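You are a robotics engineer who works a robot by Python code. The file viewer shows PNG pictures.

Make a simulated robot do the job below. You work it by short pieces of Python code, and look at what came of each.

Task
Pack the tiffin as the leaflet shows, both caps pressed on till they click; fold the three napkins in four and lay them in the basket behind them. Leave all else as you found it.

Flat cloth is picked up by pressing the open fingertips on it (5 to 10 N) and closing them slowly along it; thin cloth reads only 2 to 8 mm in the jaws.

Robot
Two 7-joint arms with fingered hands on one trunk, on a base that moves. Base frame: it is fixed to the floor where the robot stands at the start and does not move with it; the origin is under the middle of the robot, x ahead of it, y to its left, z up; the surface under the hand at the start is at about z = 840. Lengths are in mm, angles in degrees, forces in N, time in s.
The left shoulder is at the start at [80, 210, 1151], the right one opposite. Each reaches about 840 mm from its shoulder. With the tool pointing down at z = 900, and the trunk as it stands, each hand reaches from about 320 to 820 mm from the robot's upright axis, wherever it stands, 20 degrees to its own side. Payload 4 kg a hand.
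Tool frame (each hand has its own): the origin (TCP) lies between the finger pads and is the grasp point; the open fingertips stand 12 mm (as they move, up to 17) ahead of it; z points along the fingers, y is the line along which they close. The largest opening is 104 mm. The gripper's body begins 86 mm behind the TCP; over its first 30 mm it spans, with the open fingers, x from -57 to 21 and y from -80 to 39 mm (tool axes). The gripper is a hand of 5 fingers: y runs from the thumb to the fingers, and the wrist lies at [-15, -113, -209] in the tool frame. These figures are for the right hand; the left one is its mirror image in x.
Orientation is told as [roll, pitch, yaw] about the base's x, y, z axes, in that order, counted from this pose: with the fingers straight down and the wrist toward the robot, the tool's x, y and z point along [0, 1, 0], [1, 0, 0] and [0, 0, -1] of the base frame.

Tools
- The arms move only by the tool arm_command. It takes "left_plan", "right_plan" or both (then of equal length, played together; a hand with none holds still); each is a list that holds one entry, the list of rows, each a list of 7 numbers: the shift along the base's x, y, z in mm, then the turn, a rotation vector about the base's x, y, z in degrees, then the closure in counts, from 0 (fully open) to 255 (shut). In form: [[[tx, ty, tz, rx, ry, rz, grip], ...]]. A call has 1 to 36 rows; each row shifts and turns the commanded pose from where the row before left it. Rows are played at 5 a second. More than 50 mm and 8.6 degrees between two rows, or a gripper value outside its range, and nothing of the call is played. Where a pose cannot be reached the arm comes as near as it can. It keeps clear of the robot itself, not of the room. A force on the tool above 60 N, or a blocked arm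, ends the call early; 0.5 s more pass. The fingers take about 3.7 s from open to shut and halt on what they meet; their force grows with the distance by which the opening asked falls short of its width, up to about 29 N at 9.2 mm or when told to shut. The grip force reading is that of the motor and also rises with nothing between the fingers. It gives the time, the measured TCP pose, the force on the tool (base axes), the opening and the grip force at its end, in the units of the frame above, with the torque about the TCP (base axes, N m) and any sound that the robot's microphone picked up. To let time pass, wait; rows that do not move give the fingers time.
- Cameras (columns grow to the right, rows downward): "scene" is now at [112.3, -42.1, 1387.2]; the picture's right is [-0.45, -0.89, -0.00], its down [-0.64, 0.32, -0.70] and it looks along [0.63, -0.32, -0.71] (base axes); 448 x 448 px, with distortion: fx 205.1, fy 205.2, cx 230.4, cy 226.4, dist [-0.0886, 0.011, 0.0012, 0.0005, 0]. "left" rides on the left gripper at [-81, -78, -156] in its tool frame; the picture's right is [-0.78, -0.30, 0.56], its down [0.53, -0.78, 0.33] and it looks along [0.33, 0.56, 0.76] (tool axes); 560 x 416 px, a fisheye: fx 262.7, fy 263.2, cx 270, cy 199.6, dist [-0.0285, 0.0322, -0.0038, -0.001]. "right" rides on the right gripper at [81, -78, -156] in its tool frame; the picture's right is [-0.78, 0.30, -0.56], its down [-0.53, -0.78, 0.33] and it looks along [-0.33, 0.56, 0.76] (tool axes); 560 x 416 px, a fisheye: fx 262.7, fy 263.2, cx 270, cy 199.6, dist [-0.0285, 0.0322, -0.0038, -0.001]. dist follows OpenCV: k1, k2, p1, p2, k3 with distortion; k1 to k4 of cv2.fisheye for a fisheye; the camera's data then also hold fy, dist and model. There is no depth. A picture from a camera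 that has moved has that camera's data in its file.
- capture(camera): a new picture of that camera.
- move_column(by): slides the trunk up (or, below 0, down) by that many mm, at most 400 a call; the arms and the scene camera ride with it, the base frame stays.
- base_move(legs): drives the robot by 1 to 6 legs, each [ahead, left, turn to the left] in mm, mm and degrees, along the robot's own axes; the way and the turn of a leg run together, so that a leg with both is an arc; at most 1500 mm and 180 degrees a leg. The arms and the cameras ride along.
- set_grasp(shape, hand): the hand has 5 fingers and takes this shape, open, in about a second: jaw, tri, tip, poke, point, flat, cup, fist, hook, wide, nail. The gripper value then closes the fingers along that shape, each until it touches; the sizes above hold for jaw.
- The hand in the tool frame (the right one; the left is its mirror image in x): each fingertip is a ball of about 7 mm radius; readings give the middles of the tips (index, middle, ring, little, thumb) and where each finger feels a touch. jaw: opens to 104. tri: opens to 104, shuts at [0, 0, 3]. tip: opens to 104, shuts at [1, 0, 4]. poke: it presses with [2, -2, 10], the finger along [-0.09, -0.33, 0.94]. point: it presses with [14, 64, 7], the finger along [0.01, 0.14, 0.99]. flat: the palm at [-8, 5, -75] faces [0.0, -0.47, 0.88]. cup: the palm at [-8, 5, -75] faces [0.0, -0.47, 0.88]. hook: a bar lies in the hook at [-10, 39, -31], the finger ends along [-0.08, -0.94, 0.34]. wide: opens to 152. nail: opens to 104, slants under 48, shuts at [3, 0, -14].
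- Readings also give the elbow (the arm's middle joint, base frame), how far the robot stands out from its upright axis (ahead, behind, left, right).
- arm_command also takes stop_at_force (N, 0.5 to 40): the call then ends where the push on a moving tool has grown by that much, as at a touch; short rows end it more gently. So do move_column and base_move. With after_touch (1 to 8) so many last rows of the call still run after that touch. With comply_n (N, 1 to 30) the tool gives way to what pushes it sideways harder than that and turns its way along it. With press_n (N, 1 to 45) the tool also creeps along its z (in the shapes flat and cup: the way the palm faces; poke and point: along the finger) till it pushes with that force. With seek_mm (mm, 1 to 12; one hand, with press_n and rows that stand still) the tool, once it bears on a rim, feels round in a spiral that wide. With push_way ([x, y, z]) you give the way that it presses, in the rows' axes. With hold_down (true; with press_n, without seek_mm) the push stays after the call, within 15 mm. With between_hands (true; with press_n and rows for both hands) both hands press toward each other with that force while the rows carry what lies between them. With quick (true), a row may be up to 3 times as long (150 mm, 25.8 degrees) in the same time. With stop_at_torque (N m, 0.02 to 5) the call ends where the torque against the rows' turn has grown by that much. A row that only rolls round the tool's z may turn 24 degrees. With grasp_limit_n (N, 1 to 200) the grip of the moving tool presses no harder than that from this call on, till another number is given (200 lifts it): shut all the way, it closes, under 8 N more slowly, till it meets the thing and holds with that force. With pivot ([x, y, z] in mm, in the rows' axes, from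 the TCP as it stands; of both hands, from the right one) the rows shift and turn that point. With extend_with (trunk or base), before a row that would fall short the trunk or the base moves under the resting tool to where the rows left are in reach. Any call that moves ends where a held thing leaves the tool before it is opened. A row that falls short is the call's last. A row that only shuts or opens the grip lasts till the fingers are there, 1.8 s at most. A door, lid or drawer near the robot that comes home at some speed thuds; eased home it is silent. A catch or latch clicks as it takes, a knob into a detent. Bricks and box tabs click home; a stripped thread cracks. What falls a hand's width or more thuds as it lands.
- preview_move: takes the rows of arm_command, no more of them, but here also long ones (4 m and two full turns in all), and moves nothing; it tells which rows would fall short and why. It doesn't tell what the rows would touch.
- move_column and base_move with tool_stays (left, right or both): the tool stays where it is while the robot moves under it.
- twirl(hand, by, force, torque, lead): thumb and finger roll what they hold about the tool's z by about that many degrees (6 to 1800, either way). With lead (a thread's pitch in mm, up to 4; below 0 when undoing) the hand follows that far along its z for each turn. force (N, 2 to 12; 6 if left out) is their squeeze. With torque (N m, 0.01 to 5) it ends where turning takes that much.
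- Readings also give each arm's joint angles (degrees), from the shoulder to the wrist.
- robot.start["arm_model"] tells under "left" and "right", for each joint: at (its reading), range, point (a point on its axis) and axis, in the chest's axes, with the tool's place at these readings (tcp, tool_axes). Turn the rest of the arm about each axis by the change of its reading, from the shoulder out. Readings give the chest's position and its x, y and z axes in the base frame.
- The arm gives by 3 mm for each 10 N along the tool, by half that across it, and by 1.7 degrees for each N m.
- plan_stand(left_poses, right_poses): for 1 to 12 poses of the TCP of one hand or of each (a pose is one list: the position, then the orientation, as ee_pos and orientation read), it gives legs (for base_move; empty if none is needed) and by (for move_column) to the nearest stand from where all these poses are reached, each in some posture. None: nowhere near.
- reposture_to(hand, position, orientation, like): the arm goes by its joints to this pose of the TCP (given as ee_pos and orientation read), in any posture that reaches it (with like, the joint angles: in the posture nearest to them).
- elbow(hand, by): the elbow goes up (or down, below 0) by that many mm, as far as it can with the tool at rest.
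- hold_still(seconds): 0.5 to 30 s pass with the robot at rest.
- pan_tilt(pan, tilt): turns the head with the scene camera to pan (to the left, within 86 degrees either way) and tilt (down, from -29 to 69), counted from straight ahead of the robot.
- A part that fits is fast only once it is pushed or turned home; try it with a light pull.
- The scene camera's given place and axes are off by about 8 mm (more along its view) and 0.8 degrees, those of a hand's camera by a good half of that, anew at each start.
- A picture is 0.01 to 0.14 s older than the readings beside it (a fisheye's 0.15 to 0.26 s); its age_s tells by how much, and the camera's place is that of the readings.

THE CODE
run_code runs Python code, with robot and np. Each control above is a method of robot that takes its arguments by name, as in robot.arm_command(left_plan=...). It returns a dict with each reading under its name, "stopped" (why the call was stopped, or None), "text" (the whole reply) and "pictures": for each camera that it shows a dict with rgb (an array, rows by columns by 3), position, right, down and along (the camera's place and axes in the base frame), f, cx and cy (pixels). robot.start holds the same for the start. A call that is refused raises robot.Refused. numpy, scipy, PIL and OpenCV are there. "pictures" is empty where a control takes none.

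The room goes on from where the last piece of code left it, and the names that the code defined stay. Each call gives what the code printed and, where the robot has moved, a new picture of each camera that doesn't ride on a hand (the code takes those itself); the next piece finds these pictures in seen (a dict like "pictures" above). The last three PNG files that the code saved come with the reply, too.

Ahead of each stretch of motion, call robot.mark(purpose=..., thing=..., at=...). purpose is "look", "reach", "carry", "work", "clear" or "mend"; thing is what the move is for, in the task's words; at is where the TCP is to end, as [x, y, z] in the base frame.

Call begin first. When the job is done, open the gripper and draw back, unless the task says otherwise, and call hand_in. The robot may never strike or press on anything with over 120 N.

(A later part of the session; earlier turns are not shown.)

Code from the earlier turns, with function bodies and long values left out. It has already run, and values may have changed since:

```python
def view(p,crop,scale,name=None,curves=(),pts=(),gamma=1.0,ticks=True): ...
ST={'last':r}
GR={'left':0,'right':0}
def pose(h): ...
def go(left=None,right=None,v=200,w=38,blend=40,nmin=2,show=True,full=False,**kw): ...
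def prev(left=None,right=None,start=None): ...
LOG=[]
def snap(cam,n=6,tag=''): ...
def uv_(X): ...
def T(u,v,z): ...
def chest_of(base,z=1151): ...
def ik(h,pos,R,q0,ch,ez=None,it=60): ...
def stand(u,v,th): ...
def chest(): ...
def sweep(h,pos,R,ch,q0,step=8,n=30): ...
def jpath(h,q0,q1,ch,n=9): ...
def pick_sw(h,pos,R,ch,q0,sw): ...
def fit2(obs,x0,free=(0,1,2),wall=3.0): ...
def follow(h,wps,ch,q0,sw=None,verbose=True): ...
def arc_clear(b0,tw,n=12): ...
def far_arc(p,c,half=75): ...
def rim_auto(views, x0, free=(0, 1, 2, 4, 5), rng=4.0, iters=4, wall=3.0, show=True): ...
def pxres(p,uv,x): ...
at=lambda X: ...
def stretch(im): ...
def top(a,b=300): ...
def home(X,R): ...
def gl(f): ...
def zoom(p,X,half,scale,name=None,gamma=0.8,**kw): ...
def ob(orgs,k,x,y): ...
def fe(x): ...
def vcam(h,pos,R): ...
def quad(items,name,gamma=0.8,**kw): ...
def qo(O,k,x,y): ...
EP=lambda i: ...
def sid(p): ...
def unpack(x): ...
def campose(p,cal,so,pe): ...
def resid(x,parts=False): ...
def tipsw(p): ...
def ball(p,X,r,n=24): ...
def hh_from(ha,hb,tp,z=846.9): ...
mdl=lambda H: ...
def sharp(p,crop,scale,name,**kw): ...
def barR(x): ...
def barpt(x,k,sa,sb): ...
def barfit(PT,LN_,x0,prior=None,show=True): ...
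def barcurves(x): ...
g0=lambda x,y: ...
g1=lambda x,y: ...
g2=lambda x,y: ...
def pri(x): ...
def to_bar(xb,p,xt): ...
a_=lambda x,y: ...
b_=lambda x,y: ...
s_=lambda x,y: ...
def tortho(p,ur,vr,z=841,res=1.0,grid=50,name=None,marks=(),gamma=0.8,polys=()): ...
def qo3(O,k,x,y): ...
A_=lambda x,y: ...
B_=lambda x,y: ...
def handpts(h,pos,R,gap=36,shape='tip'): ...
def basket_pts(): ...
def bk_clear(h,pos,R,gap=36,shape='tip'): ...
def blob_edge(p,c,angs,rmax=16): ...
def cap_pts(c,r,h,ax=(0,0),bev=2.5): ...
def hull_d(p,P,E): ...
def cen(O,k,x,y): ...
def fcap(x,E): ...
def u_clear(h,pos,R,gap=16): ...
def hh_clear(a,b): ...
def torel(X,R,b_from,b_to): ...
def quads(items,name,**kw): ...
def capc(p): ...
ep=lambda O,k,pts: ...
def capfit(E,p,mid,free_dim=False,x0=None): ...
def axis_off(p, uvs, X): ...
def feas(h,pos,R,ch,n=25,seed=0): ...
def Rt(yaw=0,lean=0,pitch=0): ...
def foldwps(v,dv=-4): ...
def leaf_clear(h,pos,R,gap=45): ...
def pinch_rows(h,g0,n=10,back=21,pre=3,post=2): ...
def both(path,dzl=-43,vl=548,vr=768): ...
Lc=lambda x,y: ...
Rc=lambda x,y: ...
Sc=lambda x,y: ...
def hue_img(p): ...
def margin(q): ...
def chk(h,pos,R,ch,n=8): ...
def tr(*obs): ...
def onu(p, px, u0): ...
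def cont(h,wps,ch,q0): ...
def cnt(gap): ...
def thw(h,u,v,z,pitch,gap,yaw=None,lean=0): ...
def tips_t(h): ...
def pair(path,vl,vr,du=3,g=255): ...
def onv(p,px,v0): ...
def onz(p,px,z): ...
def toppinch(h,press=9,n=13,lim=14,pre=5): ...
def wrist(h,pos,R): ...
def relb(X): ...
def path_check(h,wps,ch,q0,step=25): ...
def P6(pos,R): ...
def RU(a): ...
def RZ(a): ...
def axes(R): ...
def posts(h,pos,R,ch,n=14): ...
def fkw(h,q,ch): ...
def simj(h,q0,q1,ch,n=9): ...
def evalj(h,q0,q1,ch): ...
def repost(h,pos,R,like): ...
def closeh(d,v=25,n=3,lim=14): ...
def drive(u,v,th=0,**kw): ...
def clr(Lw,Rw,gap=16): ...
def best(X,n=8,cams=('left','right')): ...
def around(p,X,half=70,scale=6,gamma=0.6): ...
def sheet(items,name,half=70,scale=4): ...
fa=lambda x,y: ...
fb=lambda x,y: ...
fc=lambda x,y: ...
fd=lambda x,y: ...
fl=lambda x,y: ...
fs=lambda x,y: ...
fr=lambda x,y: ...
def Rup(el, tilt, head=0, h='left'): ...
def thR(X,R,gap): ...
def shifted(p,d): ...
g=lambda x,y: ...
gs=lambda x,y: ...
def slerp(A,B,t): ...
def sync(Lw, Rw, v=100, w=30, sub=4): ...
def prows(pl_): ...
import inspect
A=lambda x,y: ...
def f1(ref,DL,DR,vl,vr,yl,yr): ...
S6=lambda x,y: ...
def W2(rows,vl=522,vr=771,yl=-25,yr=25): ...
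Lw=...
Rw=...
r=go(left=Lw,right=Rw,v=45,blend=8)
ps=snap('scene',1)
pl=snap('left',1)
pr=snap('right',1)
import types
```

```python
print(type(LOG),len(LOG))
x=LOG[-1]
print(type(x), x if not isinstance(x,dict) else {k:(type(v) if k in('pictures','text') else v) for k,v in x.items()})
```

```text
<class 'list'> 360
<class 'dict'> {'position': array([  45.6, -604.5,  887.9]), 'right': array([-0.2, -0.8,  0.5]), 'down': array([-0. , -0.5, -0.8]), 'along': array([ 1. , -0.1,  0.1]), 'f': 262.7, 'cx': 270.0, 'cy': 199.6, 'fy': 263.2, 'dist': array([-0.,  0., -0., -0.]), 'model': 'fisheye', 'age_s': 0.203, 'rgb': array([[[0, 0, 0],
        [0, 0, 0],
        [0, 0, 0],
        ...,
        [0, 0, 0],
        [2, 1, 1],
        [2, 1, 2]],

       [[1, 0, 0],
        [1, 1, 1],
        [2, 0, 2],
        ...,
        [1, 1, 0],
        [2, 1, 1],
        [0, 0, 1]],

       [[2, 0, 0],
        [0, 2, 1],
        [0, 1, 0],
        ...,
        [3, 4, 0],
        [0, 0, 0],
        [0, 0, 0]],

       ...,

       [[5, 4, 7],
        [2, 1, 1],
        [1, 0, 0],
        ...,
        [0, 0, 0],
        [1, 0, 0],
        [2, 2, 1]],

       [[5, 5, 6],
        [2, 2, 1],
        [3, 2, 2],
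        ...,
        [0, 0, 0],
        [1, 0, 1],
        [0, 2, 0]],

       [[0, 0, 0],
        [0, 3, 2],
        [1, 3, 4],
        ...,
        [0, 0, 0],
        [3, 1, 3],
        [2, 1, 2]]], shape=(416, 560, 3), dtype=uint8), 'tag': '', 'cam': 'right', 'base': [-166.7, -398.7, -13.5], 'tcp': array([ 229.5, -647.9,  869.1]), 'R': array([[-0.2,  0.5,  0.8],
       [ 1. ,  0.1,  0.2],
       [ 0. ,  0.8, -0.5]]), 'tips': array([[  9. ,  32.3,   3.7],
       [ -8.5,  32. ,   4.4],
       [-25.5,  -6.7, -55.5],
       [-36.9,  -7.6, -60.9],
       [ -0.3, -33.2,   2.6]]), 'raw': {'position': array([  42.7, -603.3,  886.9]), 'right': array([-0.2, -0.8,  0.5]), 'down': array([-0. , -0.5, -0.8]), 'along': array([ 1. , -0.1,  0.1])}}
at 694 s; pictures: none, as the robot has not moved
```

```python
from scipy.optimize import least_squares as lsq
def ylp(R):
    best_=None
    for x0 in([0,0,40],[90,0,0],[-90,0,0],[0,60,40],[0,-60,40]):
        s=lsq(lambda x:(Rt(*x)-R).ravel(),x0)
        if best_ is None or s.cost<best_.cost-1e-9: best_=s
        if s.cost<1e-6: break
    return np.round(best_.x)
for i,x in enumerate(LOG):
    if i<215 or x.get('cam')=='scene' or 'tcp' not in x: continue
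    tp=x['tips']
    print(i,x['cam'][0],np.round(uv_(x['tcp'])),ylp(x['R']),'gap',round(tp[0][1]-tp[4][1]-15), np.round(uv_(np.array([x['base'][0],x['base'][1],0]))[:2]))
```

```text
215 r [ 121.  785. 1060.] [13. -0. 28.] gap 59 [-480.  633.]
217 l [-56. 525. 868.] [-13.  -0.  55.] gap 58 [-480.  633.]
218 r [-56. 795. 868.] [13. -0. 55.] gap 59 [-480.  633.]
220 l [ 13. 526. 818.] [-13.   0.  74.] gap 84 [-480.  633.]
221 r [  8. 799. 837.] [13.  0. 68.] gap 66 [-480.  633.]
222 l [-19. 526. 836.] [-13.  -0.  62.] gap 43 [-480.  633.]
223 r [  3. 798. 858.] [13. -0. 60.] gap 40 [-480.  633.]
225 l [-24. 523. 831.] [-13.   0.  60.] gap -6 [-480.  633.]
226 r [ -8. 800. 848.] [13.  0. 60.] gap -10 [-480.  633.]
227 l [ -20.  503. 1186.] [-13.   0.  45.] gap -8 [-480.  633.]
228 r [ -17.  783. 1185.] [13.  0. 45.] gap -8 [-480.  633.]
230 l [ -20.  503. 1186.] [-13.   0.  45.] gap -8 [-480.  633.]
231 r [ -17.  783. 1185.] [13.  0. 45.] gap -8 [-480.  633.]
233 l [  83.  503. 1072.] [-13.   0.  45.] gap -8 [-480.  633.]
234 r [  86.  783. 1073.] [13. -0. 45.] gap -8 [-480.  633.]
236 l [ 72. 503. 915.] [-13.  -0.  40.] gap -7 [-480.  633.]
237 r [ 75. 783. 916.] [13. -0. 40.] gap -8 [-480.  633.]
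239 l [-31. 510. 852.] [-13.   0.  57.] gap -8 [-480.  633.]
240 r [-27. 790. 853.] [13.  0. 57.] gap -8 [-480.  633.]
242 l [ 132.  511. 1061.] [-13.   0.  45.] gap -8 [-480.  633.]
243 r [ 136.  791. 1060.] [13. -0. 45.] gap -8 [-480.  633.]
245 l [ 63. 512. 934.] [-13.  -0.  40.] gap -8 [-480.  633.]
246 r [ 63. 792. 933.] [13.  0. 40.] gap -9 [-480.  633.]
248 l [-22. 514. 853.] [-13.   0.  57.] gap -8 [-480.  633.]
249 r [-26. 795. 853.] [13. -0. 57.] gap -8 [-480.  633.]
251 l [-66. 513. 815.] [-13.   0.  62.] gap 36 [-480.  633.]
252 r [-32. 849. 836.] [13. -1. 57.] gap 36 [-480.  633.]
254 l [ 11. 660. 823.] [-24.  -0.  70.] gap 76 [-480.  633.]
255 r [ 92. 655. 885.] [ 90. -10.   0.] gap 59 [-480.  633.]
257 l [ -6. 660. 855.] [-25.  -1.  61.] gap 43 [-480.  633.]
258 r [ 92. 654. 885.] [ 90. -10.   0.] gap 59 [-480.  633.]
259 l [-12. 656. 848.] [-25.  -0.  58.] gap -4 [-480.  633.]
260 r [ 92. 654. 885.] [ 90. -10.   0.] gap 59 [-480.  633.]
261 l [-12. 655. 848.] [-25.  -0.  58.] gap -4 [-480.  633.]
262 r [ 91. 655. 851.] [90. -3.  1.] gap 1 [-480.  633.]
263 l [  50.  656. 1050.] [-25.   1.  36.] gap -4 [-480.  633.]
264 r [ 149.  656. 1033.] [ 90. -10.  -0.] gap 0 [-480.  633.]
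267 r [ 149.  656. 1033.] [ 90. -10.  -0.] gap 0 [-480.  633.]
268 l [ -12.  718. 1016.] [-25.   0.  40.] gap -4 [-480.  633.]
269 r [  87.  718. 1022.] [90. -8. -4.] gap 0 [-480.  633.]
271 l [ -4. 520. 866.] [  3. -34.  56.] gap -4 [-480.  633.]
272 r [ 96. 526. 866.] [ 89. -10. -17.] gap -1 [-480.  633.]
275 l [ -4. 520. 866.] [  3. -34.  56.] gap -4 [-480.  633.]
276 r [ 96. 526. 866.] [ 89. -10. -17.] gap -1 [-480.  633.]
277 l [ -2. 501. 866.] [  54. -107.   19.] gap -4 [-480.  633.]
278 r [ 99. 513. 865.] [ 90. -17. -20.] gap -1 [-480.  633.]
280 l [ -2. 501. 866.] [  54. -107.   19.] gap -4 [-480.  633.]
281 l [-56. 492. 865.] [  51. -101.   27.] gap 34 [-480.  633.]
282 r [ 99. 513. 865.] [ 90. -17. -20.] gap -1 [-480.  633.]
283 l [-56. 492. 866.] [  51. -101.   27.] gap 34 [-480.  633.]
284 r [ 70. 540. 950.] [ 75. -12.  -0.] gap 47 [-480.  633.]
286 l [-100.  470.  835.] [-30.  -0.  45.] gap 34 [-596.  560.]
287 r [-100.  649.  835.] [30. -0. 45.] gap 47 [-596.  560.]
288 r [ 18. 589. 826.] [30. -2. 75.] gap 91 [-596.  560.]
289 l [  4. 521. 862.] [-29.  -0.  62.] gap 52 [-596.  560.]
290 r [  0. 589. 856.] [29.  2. 62.] gap 50 [-596.  560.]
291 l [ -7. 515. 853.] [-30.  -0.  58.] gap -1 [-596.  560.]
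292 r [ 15. 587. 825.] [21. -1. 82.] gap 95 [-596.  560.]
293 l [ -7. 515. 853.] [-30.  -0.  58.] gap -1 [-596.  560.]
294 r [ -1. 593. 862.] [28. -0. 63.] gap 50 [-596.  560.]
295 l [  90.  516. 1084.] [-32.   0.  48.] gap -1 [-596.  560.]
296 r [  89.  605. 1079.] [32. -0. 48.] gap -4 [-596.  560.]
298 l [ 519.  720. 1084.] [-32.   1.  48.] gap -1 [-169.  758.]
299 r [ 518.  809. 1078.] [32.  0. 48.] gap -2 [-169.  758.]
301 l [595. 769. 967.] [-32.   0.  42.] gap -1 [-169.  758.]
302 r [630. 849. 969.] [30. -0. 54.] gap -2 [-169.  758.]
304 l [518. 770. 885.] [-38.  -0.  16.] gap -1 [-169.  758.]
305 r [515. 858. 887.] [38.  0. 16.] gap -2 [-169.  758.]
307 l [488. 748. 990.] [-37.   0.  20.] gap 32 [-169.  758.]
308 r [483. 881. 997.] [36. -0. 21.] gap 32 [-169.  758.]
311 l [354. 655. 990.] [-36.   0.  20.] gap 32 [-302.  674.]
312 r [360. 851. 890.] [15. -0.  1.] gap 50 [-302.  674.]
313 l [354. 655. 990.] [-36.   0.  20.] gap 32 [-301.  674.]
314 r [362. 849. 851.] [15. -0.  1.] gap -4 [-301.  674.]
315 l [355. 655. 990.] [-36.   0.  20.] gap 32 [-302.  674.]
316 r [ 339.  813. 1272.] [15. -0. 33.] gap -5 [-302.  674.]
318 l [ 101.  580. 1000.] [-54.  -1.  60.] gap 32 [-509.  638.]
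319 r [ 109.  770. 1276.] [ 85. -10.  20.] gap -7 [-509.  638.]
321 l [ 101.  580. 1000.] [-54.  -1.  60.] gap 32 [-509.  638.]
322 r [ 109.  770. 1276.] [ 85. -10.  20.] gap -7 [-509.  638.]
324 l [  92.  612. 1053.] [  64. -114.   18.] gap 34 [-509.  638.]
326 l [ 110.  698. 1102.] [  76. -126.   23.] gap 34 [-509.  638.]
328 l [ 105.  706. 1095.] [  76. -126.   23.] gap -3 [-509.  638.]
330 l [  30.  528. 1175.] [-35.  -0.  45.] gap -3 [-509.  638.]
331 r [  31.  776. 1175.] [38.  0. 45.] gap -5 [-509.  638.]
334 l [  30.  528. 1175.] [-35.  -0.  45.] gap -3 [-509.  638.]
335 r [  31.  776. 1175.] [38.  0. 45.] gap -5 [-509.  638.]
337 l [  73.  522. 1037.] [-29.   0.  43.] gap -3 [-509.  638.]
338 r [  80.  770. 1062.] [28.  0. 43.] gap -5 [-509.  638.]
340 l [129. 521. 990.] [-25.   0.  38.] gap -3 [-509.  638.]
341 r [ 136.  767. 1014.] [25. -0. 38.] gap -5 [-509.  638.]
343 l [ 68. 522. 916.] [-25.   0.  41.] gap -3 [-509.  638.]
344 r [ 54. 771. 935.] [25.  0. 42.] gap -5 [-509.  638.]
346 l [ -0. 522. 854.] [-25.   0.  57.] gap -3 [-509.  638.]
347 r [-26. 771. 854.] [25.  0. 57.] gap -5 [-509.  638.]
349 l [ 139.  522. 1033.] [-25.  -0.  40.] gap -3 [-509.  638.]
350 r [ 148.  771. 1063.] [25. -0. 40.] gap -5 [-509.  638.]
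352 l [ 69. 523. 918.] [-25.  -0.  44.] gap -3 [-509.  638.]
353 r [ 68. 772. 932.] [25. -0. 44.] gap -5 [-509.  638.]
355 l [ 11. 527. 855.] [-25.   0.  58.] gap -3 [-509.  638.]
356 r [ -9. 778. 855.] [25.  0. 58.] gap -5 [-509.  638.]
358 l [-61. 517. 861.] [-25.   0.  58.] gap 50 [-509.  638.]
359 r [-66. 789. 869.] [24.  1. 58.] gap 50 [-509.  638.]
at 694 s; pictures: none, as the robot has not moved
```

```python
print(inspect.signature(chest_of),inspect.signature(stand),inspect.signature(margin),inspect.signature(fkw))
r=robot.preview_move(left_plan=[[[0,0,0,0,0,0,GR['left']]]])
print({k:(v if k not in('text','pictures') else '') for k,v in ST.items()} if isinstance(ST,dict) else ST)
```

```text
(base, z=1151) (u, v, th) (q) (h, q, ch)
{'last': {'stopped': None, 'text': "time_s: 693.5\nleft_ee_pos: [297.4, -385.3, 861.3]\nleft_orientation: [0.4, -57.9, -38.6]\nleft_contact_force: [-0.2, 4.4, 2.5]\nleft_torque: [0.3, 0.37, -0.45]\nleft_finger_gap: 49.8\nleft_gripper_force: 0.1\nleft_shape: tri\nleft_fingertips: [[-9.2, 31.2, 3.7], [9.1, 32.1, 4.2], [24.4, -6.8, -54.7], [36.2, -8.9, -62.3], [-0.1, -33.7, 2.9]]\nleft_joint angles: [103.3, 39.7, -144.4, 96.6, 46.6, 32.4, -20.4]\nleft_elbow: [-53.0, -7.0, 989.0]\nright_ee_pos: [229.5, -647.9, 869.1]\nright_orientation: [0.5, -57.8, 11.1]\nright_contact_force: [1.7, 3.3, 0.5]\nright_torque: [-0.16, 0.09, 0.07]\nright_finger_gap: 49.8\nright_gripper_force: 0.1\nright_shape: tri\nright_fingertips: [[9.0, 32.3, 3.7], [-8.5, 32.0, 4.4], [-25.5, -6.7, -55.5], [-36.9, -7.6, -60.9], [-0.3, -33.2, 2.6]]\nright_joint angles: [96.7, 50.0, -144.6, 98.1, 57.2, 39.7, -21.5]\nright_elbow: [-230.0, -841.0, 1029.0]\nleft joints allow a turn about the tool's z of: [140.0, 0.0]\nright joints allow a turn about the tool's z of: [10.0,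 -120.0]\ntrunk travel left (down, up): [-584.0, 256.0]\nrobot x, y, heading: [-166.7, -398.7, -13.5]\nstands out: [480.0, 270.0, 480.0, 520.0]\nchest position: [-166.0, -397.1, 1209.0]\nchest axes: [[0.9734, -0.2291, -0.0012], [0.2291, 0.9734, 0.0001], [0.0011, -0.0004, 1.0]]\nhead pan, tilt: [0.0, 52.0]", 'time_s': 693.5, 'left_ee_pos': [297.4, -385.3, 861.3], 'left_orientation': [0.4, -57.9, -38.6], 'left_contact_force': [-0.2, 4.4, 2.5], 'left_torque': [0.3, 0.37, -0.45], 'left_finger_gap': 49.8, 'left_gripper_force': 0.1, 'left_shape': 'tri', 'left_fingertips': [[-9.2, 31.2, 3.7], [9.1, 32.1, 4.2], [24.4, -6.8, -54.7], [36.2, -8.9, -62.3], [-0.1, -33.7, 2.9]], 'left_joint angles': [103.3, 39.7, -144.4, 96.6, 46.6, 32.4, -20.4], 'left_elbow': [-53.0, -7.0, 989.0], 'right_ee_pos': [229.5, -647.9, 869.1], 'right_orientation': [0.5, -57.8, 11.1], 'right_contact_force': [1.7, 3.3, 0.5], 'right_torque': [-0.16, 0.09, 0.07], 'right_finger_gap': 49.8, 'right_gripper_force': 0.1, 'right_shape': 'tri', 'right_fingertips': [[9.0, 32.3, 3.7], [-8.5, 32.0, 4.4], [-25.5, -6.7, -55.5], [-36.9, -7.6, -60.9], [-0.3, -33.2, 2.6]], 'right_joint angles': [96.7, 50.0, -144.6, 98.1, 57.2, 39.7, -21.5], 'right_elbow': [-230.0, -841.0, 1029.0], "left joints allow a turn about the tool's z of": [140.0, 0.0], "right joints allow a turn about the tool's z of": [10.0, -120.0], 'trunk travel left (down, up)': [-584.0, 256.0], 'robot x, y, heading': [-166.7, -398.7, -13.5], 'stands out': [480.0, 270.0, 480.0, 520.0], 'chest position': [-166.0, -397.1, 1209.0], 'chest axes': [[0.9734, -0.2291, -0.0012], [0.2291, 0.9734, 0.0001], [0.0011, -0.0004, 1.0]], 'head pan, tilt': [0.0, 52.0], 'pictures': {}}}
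at 694 s; pictures: scene
```

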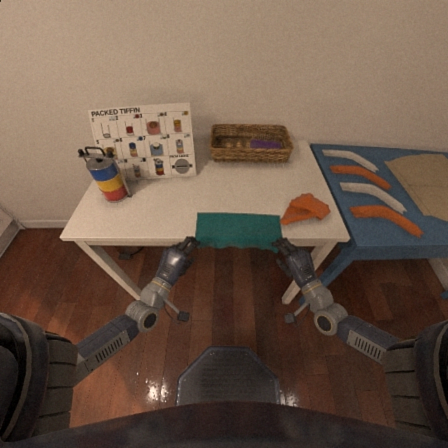

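```python
def Q(h): return np.array(ST['last'][h+'_joint angles'],float)
def simw(h,W,ch=None,q=None,sub=4,pr_=True):
    ch=chest() if ch is None else ch; q=Q(h) if q is None else np.array(q,float)
    p0,R0_=pose(h); outs=[]
    for w in W:
        for k in range(1,sub+1):
            t=k/sub
            q,e=ik(h,p0+(w[0]-p0)*t,slerp(R0_,w[1],t),q,ch)
        p0,R0_=w[0],w[1]
        outs.append((q.copy(),e))
        if pr_: print(h,np.round(uv_(w[0])),np.round(q),'err',round(float(e),1),'margin',np.round(margin(q),0))
    return outs
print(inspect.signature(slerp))
vm=667; vn=vm+12
Lw=[thw('left',-45,600,790,66,68,yaw=-24),thw('left',-12,vn,772,70,76,yaw=-24),thw('left',-1,vn,779,70,76,yaw=-24),
    (T(-9,vn,849),Rt(-25,0,58),255),(T(-9,vn+10,1016),Rt(-25,0,40),255),(T(-4,600,918),RU(-20)@Rt(-25,0,46),255),(T(-4,535,866),RU(-45)@Rt(-25,0,52),255)]
Rw=[(T(-30,770,930),Rt(45,-3,35),110),(T(100,vm,885),Rt(90,-10,0),110),(T(100,vm,851),Rt(90,-3,0.5),110),(T(100,vm,851),Rt(90,-3,0.5),110),(T(98,vm+10,1022),Rt(90,-8,-4),110),(T(100,595,918),Rt(90,-10,-10),110),(T(100,535,866),Rt(90,-12,-18),110)]
simw('left',Lw);simw('right',Rw)
r=prev(left=Lw,right=Rw)
```

```text
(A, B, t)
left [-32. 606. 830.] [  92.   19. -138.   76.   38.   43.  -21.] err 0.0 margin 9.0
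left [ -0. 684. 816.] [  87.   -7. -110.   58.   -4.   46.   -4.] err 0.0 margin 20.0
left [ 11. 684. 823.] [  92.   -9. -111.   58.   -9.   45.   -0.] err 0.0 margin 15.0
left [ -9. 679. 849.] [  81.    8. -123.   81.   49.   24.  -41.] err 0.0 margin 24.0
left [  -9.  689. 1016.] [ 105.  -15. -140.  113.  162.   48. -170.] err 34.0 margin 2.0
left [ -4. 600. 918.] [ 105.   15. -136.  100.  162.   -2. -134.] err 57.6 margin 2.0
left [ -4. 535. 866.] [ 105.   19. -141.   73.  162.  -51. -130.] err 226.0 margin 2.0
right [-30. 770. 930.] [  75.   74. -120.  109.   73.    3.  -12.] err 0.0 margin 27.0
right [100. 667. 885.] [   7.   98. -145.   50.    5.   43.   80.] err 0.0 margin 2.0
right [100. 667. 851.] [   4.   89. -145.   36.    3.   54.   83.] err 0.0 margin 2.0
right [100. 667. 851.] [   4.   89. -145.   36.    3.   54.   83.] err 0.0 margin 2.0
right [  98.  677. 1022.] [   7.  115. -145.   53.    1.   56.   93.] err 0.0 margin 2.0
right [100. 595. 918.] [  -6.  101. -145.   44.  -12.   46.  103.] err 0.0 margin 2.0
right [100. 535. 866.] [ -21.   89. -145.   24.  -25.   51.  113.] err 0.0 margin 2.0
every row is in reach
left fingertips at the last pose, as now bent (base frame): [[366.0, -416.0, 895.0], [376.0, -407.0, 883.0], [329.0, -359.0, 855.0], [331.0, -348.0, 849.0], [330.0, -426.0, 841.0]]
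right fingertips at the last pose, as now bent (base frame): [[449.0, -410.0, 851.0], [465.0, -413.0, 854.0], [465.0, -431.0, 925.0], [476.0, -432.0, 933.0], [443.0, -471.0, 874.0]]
at 694 s; pictures: scene
```

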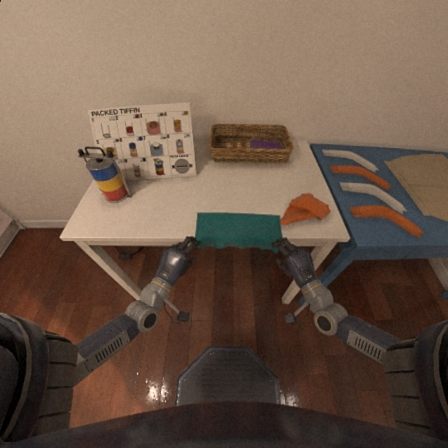

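```python
Lw=[thw('left',-62,600,795,65,68,yaw=-24),thw('left',-40,vn-14,774,70,76,yaw=-24),thw('left',0,vn-5,777,70,76,yaw=-24)]
Rw=[(T(-35,790,925),Rt(40,-3,40),120),(T(60,730,935),Rt(72,-8,14),112),(T(100,vm,892),Rt(90,-10,0),cnt(58))]
for w in Lw: print(np.round(uv_(w[0])))
print(clr(Lw,Rw,70))
r=prev(left=Lw,right=Rw)
assert r['text'].startswith('every row')
robot.mark(purpose="reach",thing="teal napkin (middle line, for the second fold)",at=[float(x) for x in Lw[-1][0]])
r=go(left=Lw,right=Rw,v=110,w=35,blend=25,stop_at_force=None) if False else go(left=Lw,right=Rw,v=110,w=35,blend=25)
ps=snap('scene',1); pl=snap('left',1); pr=snap('right',1)
view(ps,(160,160,320,280),6,'s.png')
view(pl,(0,0,560,416),2,'l.png')
view(pr,(0,0,560,416),2,'r.png')
print(uv_(pose('left')[0]),uv_(pose('right')[0]),Q('left'),Q('right'))
print(tips_t('left')[[0,1,4]],tips_t('right')[[0,1,4]])
```

```text
[-48. 606. 834.]
[-28. 670. 818.]
[ 12. 679. 821.]
0 0 bk 460 438 hh 166 umax -1
0 0.33 bk 455 410 hh 135 umax 27
0 0.66 bk 450 379 hh 117 umax 66
0 1 bk 445 341 hh 116 umax 105
1 0 bk 445 341 hh 116 umax 105
1 0.33 bk 432 325 hh 100 umax 118
1 0.66 bk 419 310 hh 87 umax 131
1 1 bk 405 296 hh 76 umax 142
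None
every row is in reach
left fingertips at the last pose, as now bent (base frame): [[337.0, -576.0, 850.0], [348.0, -562.0, 850.0], [304.0, -507.0, 833.0], [305.0, -494.0, 835.0], [324.0, -555.0, 789.0]]
right fingertips at the last pose, as now bent (base frame): [[419.0, -535.0, 887.0], [435.0, -539.0, 890.0], [433.0, -578.0, 951.0], [443.0, -582.0, 959.0], [413.0, -600.0, 889.0]]
  > left joints allow a turn about the tool's z of: [80.0, -130.0]
  > right joints allow a turn about the tool's z of: [40.0, -40.0]
left pos [330.8, -560.4, 821.4] ori [-0.2, -70.4, -37.8] F [-0.7, 4.2, 2.4] T [0.27, 0.47, -0.24] gap 76.9 gf 0.1
right pos [418.9, -568.5, 892.4] ori [-9.9, -0.4, 76.8] F [-0.1, 2.1, 1.1] T [-0.53, -0.06, 0.13] gap 57.1 gf 0.1
t 698.5 base [-166.7, -398.7, -13.5] chest [-164.4, -397.7, 1208.8]
[ 12.1 680.  821.4] [ 99.7 667.5 892.4] [  87.9   -9.5 -104.7   58.5  -13.9   46.3    3.2] [  11.1   97.1 -136.3   52.3   -7.6   42.3   85.6]
[[ 25.4 695.  862.1]
 [ 32.4 680.8 862.9]
 [  0.5 674.4 776.9]] [[ 91.5 631.8 887.4]
 [108.8 631.8 890.4]
 [100.  703.5 888.7]]
at 699 s; pictures: scene, s.png, l.png, r.png
```

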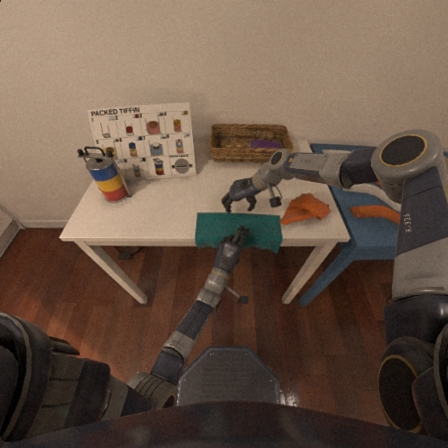

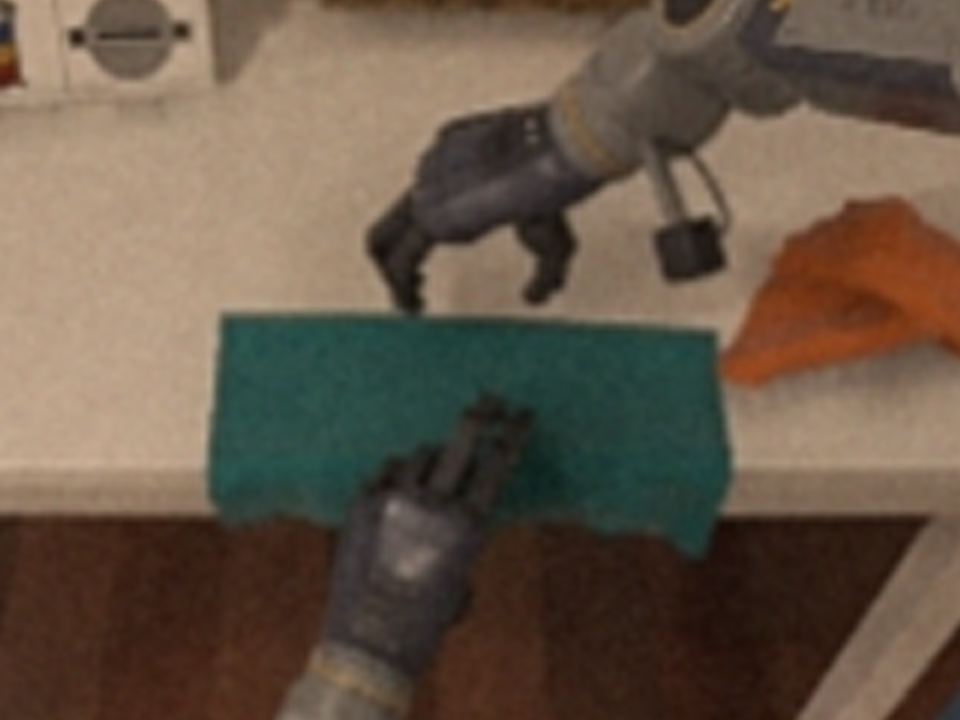

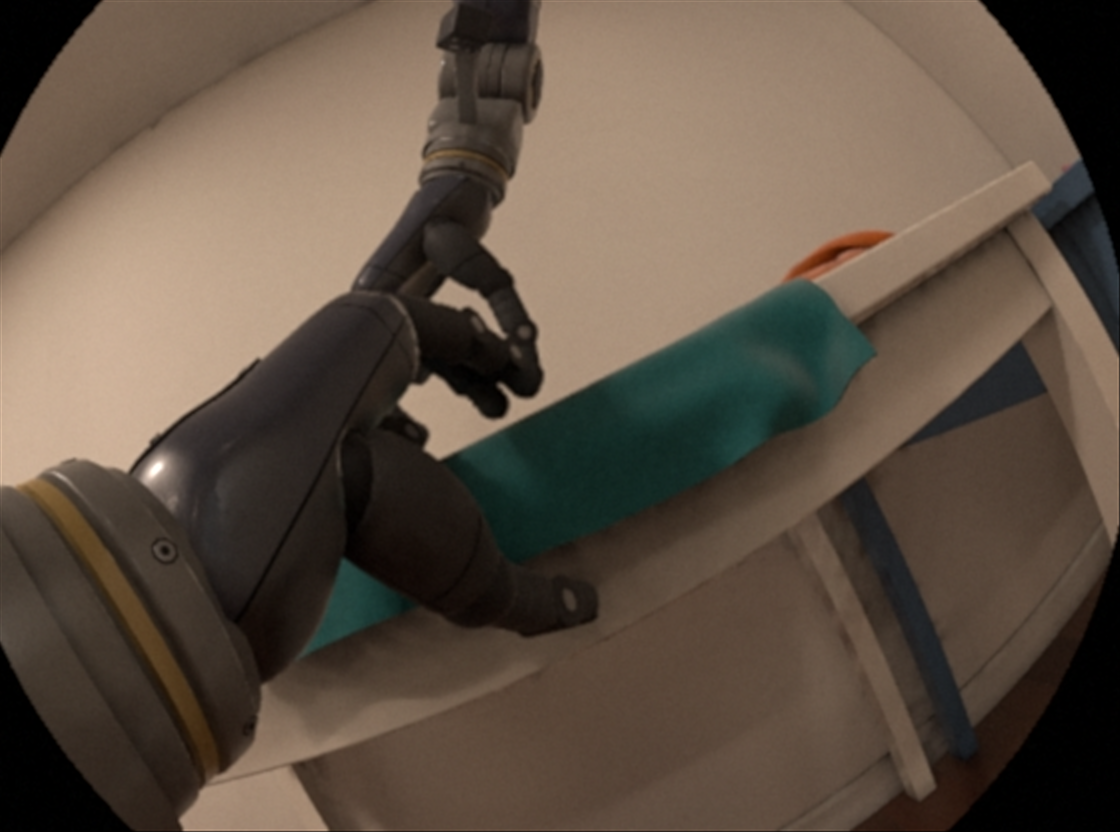

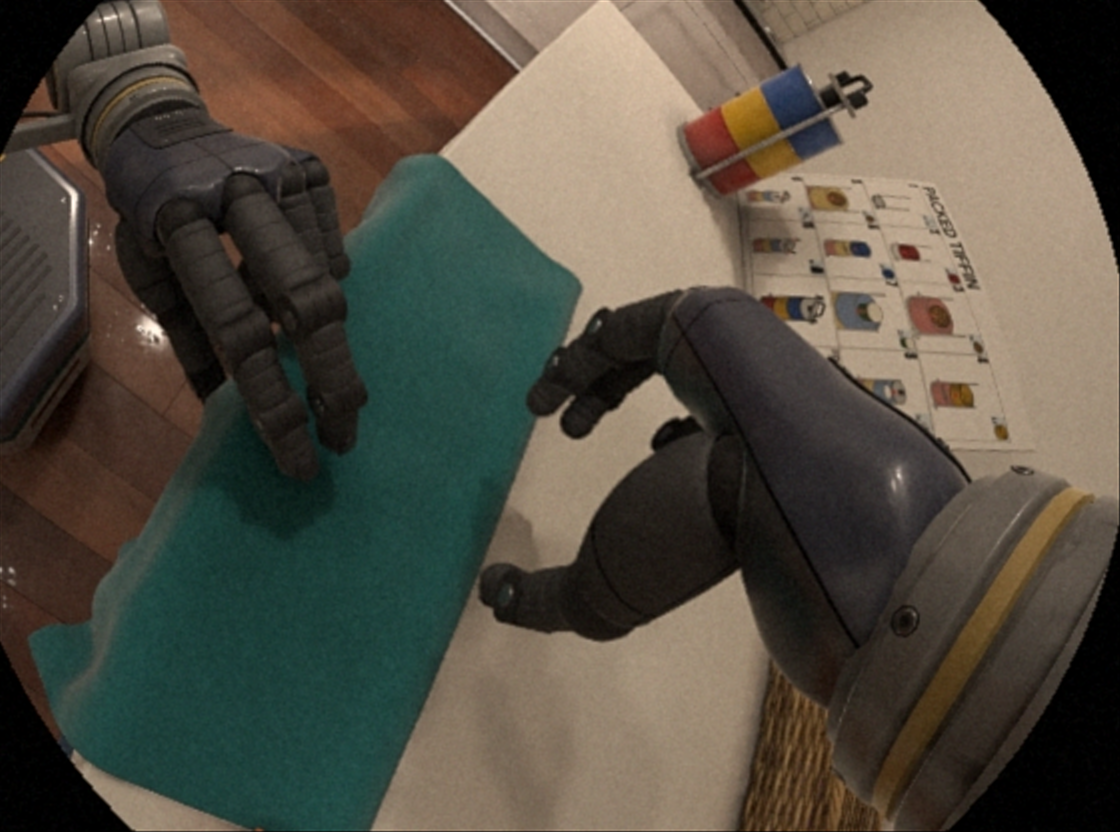

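```python
print('fold',[np.round(onz(pr,A(*p),850)) for p in [(582,288),(548,385),(510,495),(470,595),(420,720),(372,828)]])
print('left side',[np.round(onz(pr,A(*p),846)) for p in [(440,155),(500,215),(560,265)]])
print('right side',[np.round(onz(pr,A(*p),846)) for p in [(80,755),(160,790),(250,828)]])
ch=chest()
out=sweep('left',*pose('left'),ch,Q('left'))
for o in out: print(np.round(o) if not isinstance(o,tuple) else [np.round(x) for x in o])
```

```text
fold [array([116., 513., 850.]), array([117., 589., 850.]), array([118., 652., 850.]), array([117., 702., 850.]), array([115., 759., 850.]), array([111., 808., 850.])]
left side [array([  2., 513., 846.]), array([ 50., 515., 846.]), array([ 98., 508., 846.])]
right side [array([  4., 819., 846.]), array([ 33., 819., 846.]), array([ 67., 822., 846.])]
[104. -44. -52.  58. -94.  75.  26.]
[101. -41. -55.  58. -89.  72.  26.]
[ 99. -39. -59.  58. -83.  69.  26.]
[ 97. -36. -62.  58. -78.  66.  25.]
[ 94. -34. -66.  58. -72.  63.  25.]
[ 92. -31. -69.  58. -66.  60.  23.]
[ 90. -28. -73.  58. -60.  58.  22.]
[ 89. -26. -76.  58. -55.  55.  20.]
[ 88. -23. -80.  58. -49.  53.  18.]
[ 87. -21. -83.  58. -43.  52.  16.]
[ 86. -18. -87.  58. -37.  50.  14.]
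[ 86. -16. -91.  58. -31.  49.  11.]
[ 86. -14. -95.  58. -25.  48.   9.]
[  87.  -12. -100.   58.  -20.   47.    6.]
[  90.  -10. -105.   58.  -15.   46.    4.]
[  92.   -9. -111.   58.  -11.   46.    2.]
[  96.   -8. -117.   58.   -8.   46.   -0.]
[ 100.   -7. -123.   58.   -5.   46.   -1.]
[ 105.   -6. -129.   58.   -2.   46.   -3.]
at 699 s; pictures: none, as the robot has not moved
```

```python
Lw=[thw('left',-1,vn-4,796,68,68,yaw=-24),thw('left',-3,vn-4,812,65,56,yaw=-24),thw('left',-7,vn-3,824,62,46,yaw=-25),thw('left',-13,vn-3,833,60,38,yaw=-25)]
for w in Lw: print(np.round(uv_(w[0])))
r=prev(left=Lw)
assert r['text'].startswith('every row')
r=go(left=Lw,v=35,w=15,blend=5)
pl=snap('left',1); pr=snap('right',1)
view(pl,(160,120,460,340),4,'l.png',gamma=0.6)
view(pr,(0,60,240,330),4,'r.png',gamma=0.7)
print(uv_(pose('left')[0]),Q('left'))
print(tips_t('left')[[0,1,4]])
```

```text
[ 11. 680. 836.]
[  8. 680. 846.]
[  4. 681. 853.]
[ -3. 681. 858.]
every row is in reach
left fingertips at the last pose, as now bent (base frame): [[331.0, -580.0, 895.0], [341.0, -567.0, 895.0], [291.0, -506.0, 879.0], [293.0, -493.0, 882.0], [300.0, -544.0, 817.0]]
  > left joints allow a turn about the tool's z of: [300.0, -100.0]
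left pos [315.8, -557.7, 857.7] ori [-0.3, -59.7, -37.9] F [-1.1, 3.9, 3.0] T [0.36, 0.38, -0.27] gap 35.8 gf 0.1
t 701.0 base [-166.7, -398.7, -13.5] chest [-164.3, -397.7, 1208.8]
[ -3.1 680.9 857.7] [ 38.6  -9.3 -61.4  81.3  -9.9  19.9   1.6]
[[  8.1 695.2 878.4]
 [ 16.4 680.2 878.5]
 [-12.1 677.3 834.6]]
at 701 s; pictures: scene, l.png, r.png
```

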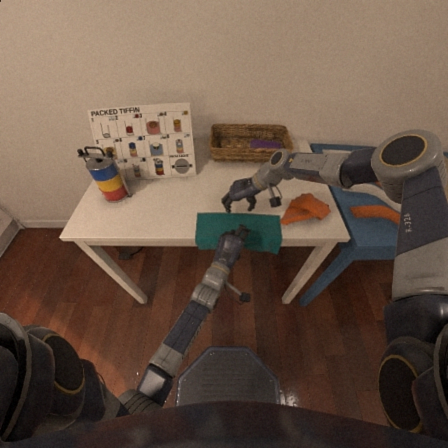

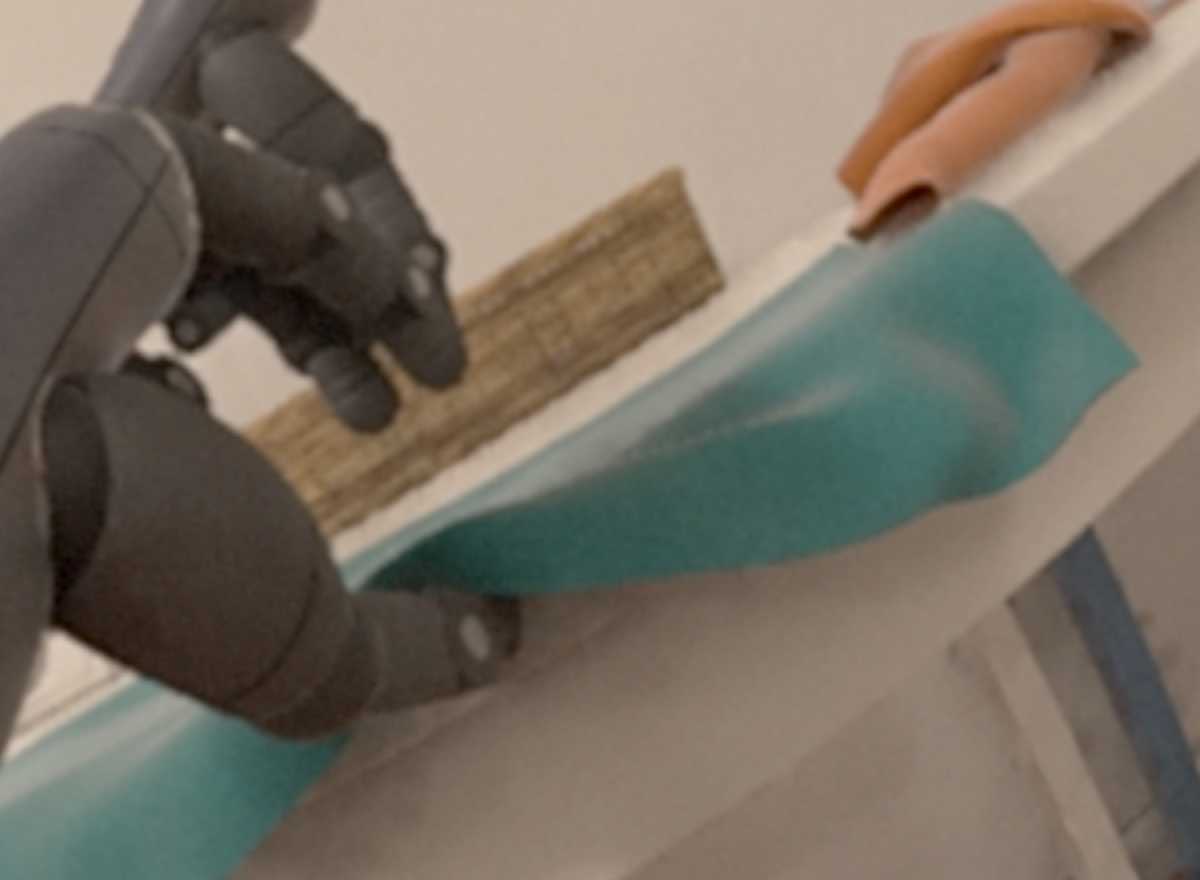

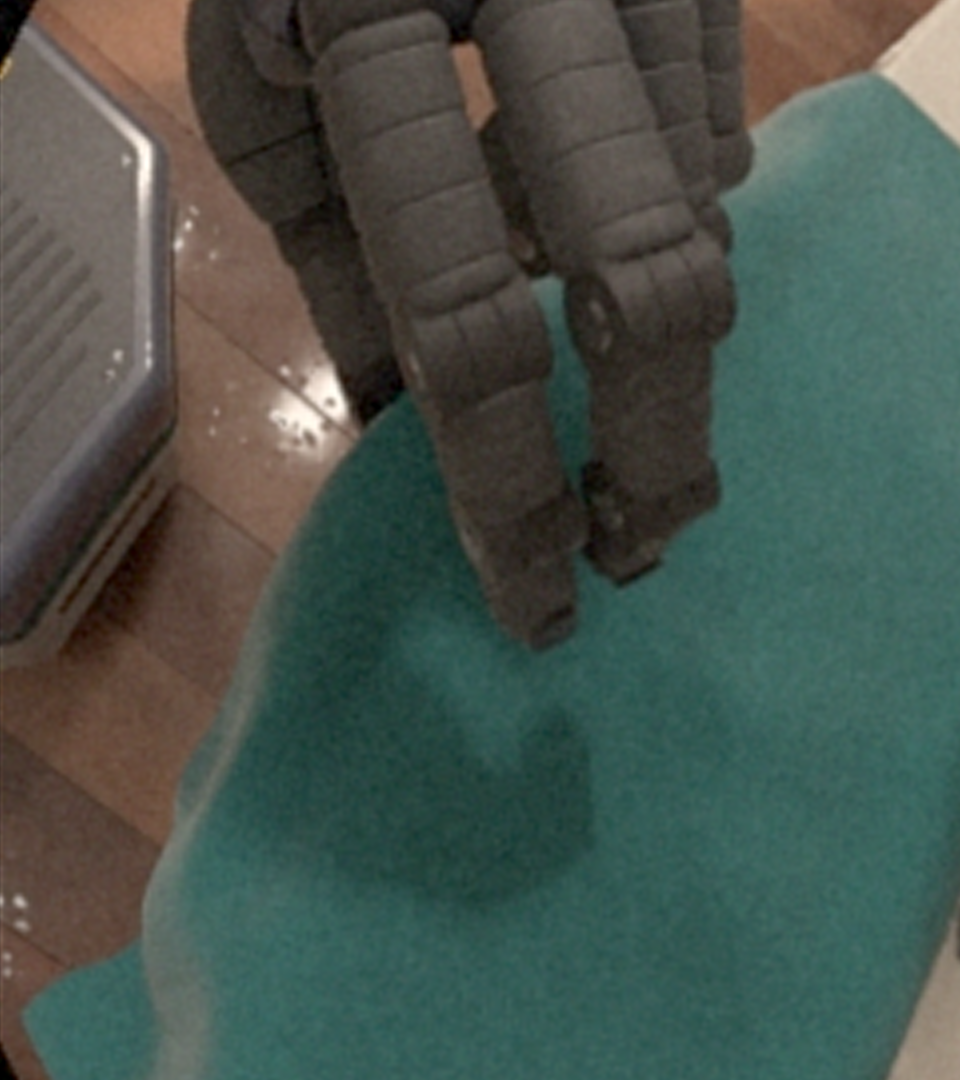

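```python
r=closeh({'left':[(T(-6,679,850),Rt(-25,0,58),255)]})
Rw=[(T(100,666,856),Rt(90,-3,0.5),cnt(58))]
r=go(right=Rw,v=60)
print(tips_t('right')[[0,1,4]])
r=toppinch('right',press=7,n=11,pre=4)
pl=snap('left',1); pr=snap('right',1); ps=snap('scene',1)
view(pl,(160,120,460,340),4,'l.png',gamma=0.6)
view(pr,(0,60,400,416),3,'r.png',gamma=0.7)
view(ps,(160,160,320,280),6,'s.png')
print(uv_(pose('left')[0]),Q('left'),uv_(pose('right')[0]),Q('right'))
```

```text
> left joints allow a turn about the tool's z of: [300.0, -100.0]
left pos [313.7, -554.3, 850.4] ori [0.5, -58.4, -38.9] F [-0.6, 3.9, 6.1] T [0.4, 0.48, -0.19] gap 0.0 gf 14.4
    left_mean force [-0.84, 3.86, 5.25]
   tips [[-10.8, 0.5, 3.6], [7.1, 2.9, 5.1], [24.6, -6.5, -58.2], [34.7, -7.9, -65.4], [-1.0, -9.6, 3.2]] 
    q [35.4, -9.5, -57.7, 81.5, -12.4, 19.0, 3.8] elbow [-103.0, -217.0, 915.0]
t 704.3 base [-166.7, -398.7, -13.5] chest [-164.5, -397.6, 1208.8]
  > right joints allow a turn about the tool's z of: [40.0, -20.0]
right pos [420.1, -566.9, 855.8] ori [-3.3, -0.1, 76.8] F [-0.8, 1.5, 2.9] T [-0.48, 0.06, 0.18] gap 57.1 gf 0.0
t 706.0 base [-166.7, -398.8, -13.5] chest [-164.4, -397.7, 1209.1]
[[ 91.8 630.  851.6]
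 [109.3 630.  852.6]
 [100.4 701.7 852.3]]
  > right joints allow a turn about the tool's z of: [40.0, -20.0]
right pos [420.8, -565.8, 852.1] ori [-3.3, -0.4, 76.7] F [0.6, 2.3, 7.1] T [-0.36, 0.1, 0.19] gap 8.8 gf 13.7
    right_mean force [-0.37, 2.18, 5.87]
   tips [[8.1, 10.1, 3.2], [-9.3, 9.1, 2.8], [-24.5, -5.6, -66.1], [-36.9, -6.3, -70.1], [1.8, -5.4, 1.2]] 
    q [8.3, 85.6, -127.1, 37.2, -19.4, 53.2, 90.3] elbow [136.0, -745.0, 1198.0]
t 710.5 base [-166.7, -398.7, -13.5] chest [-165.2, -397.2, 1209.1]
[ -6.4 677.9 850.4] [ 35.5  -9.4 -57.8  81.4 -12.3  19.1   3.7] [100.9 664.4 852.1] [   8.3   85.6 -127.1   37.2  -19.4   53.2   90.3]
at 711 s; pictures: scene, l.png, r.png, s.png
```

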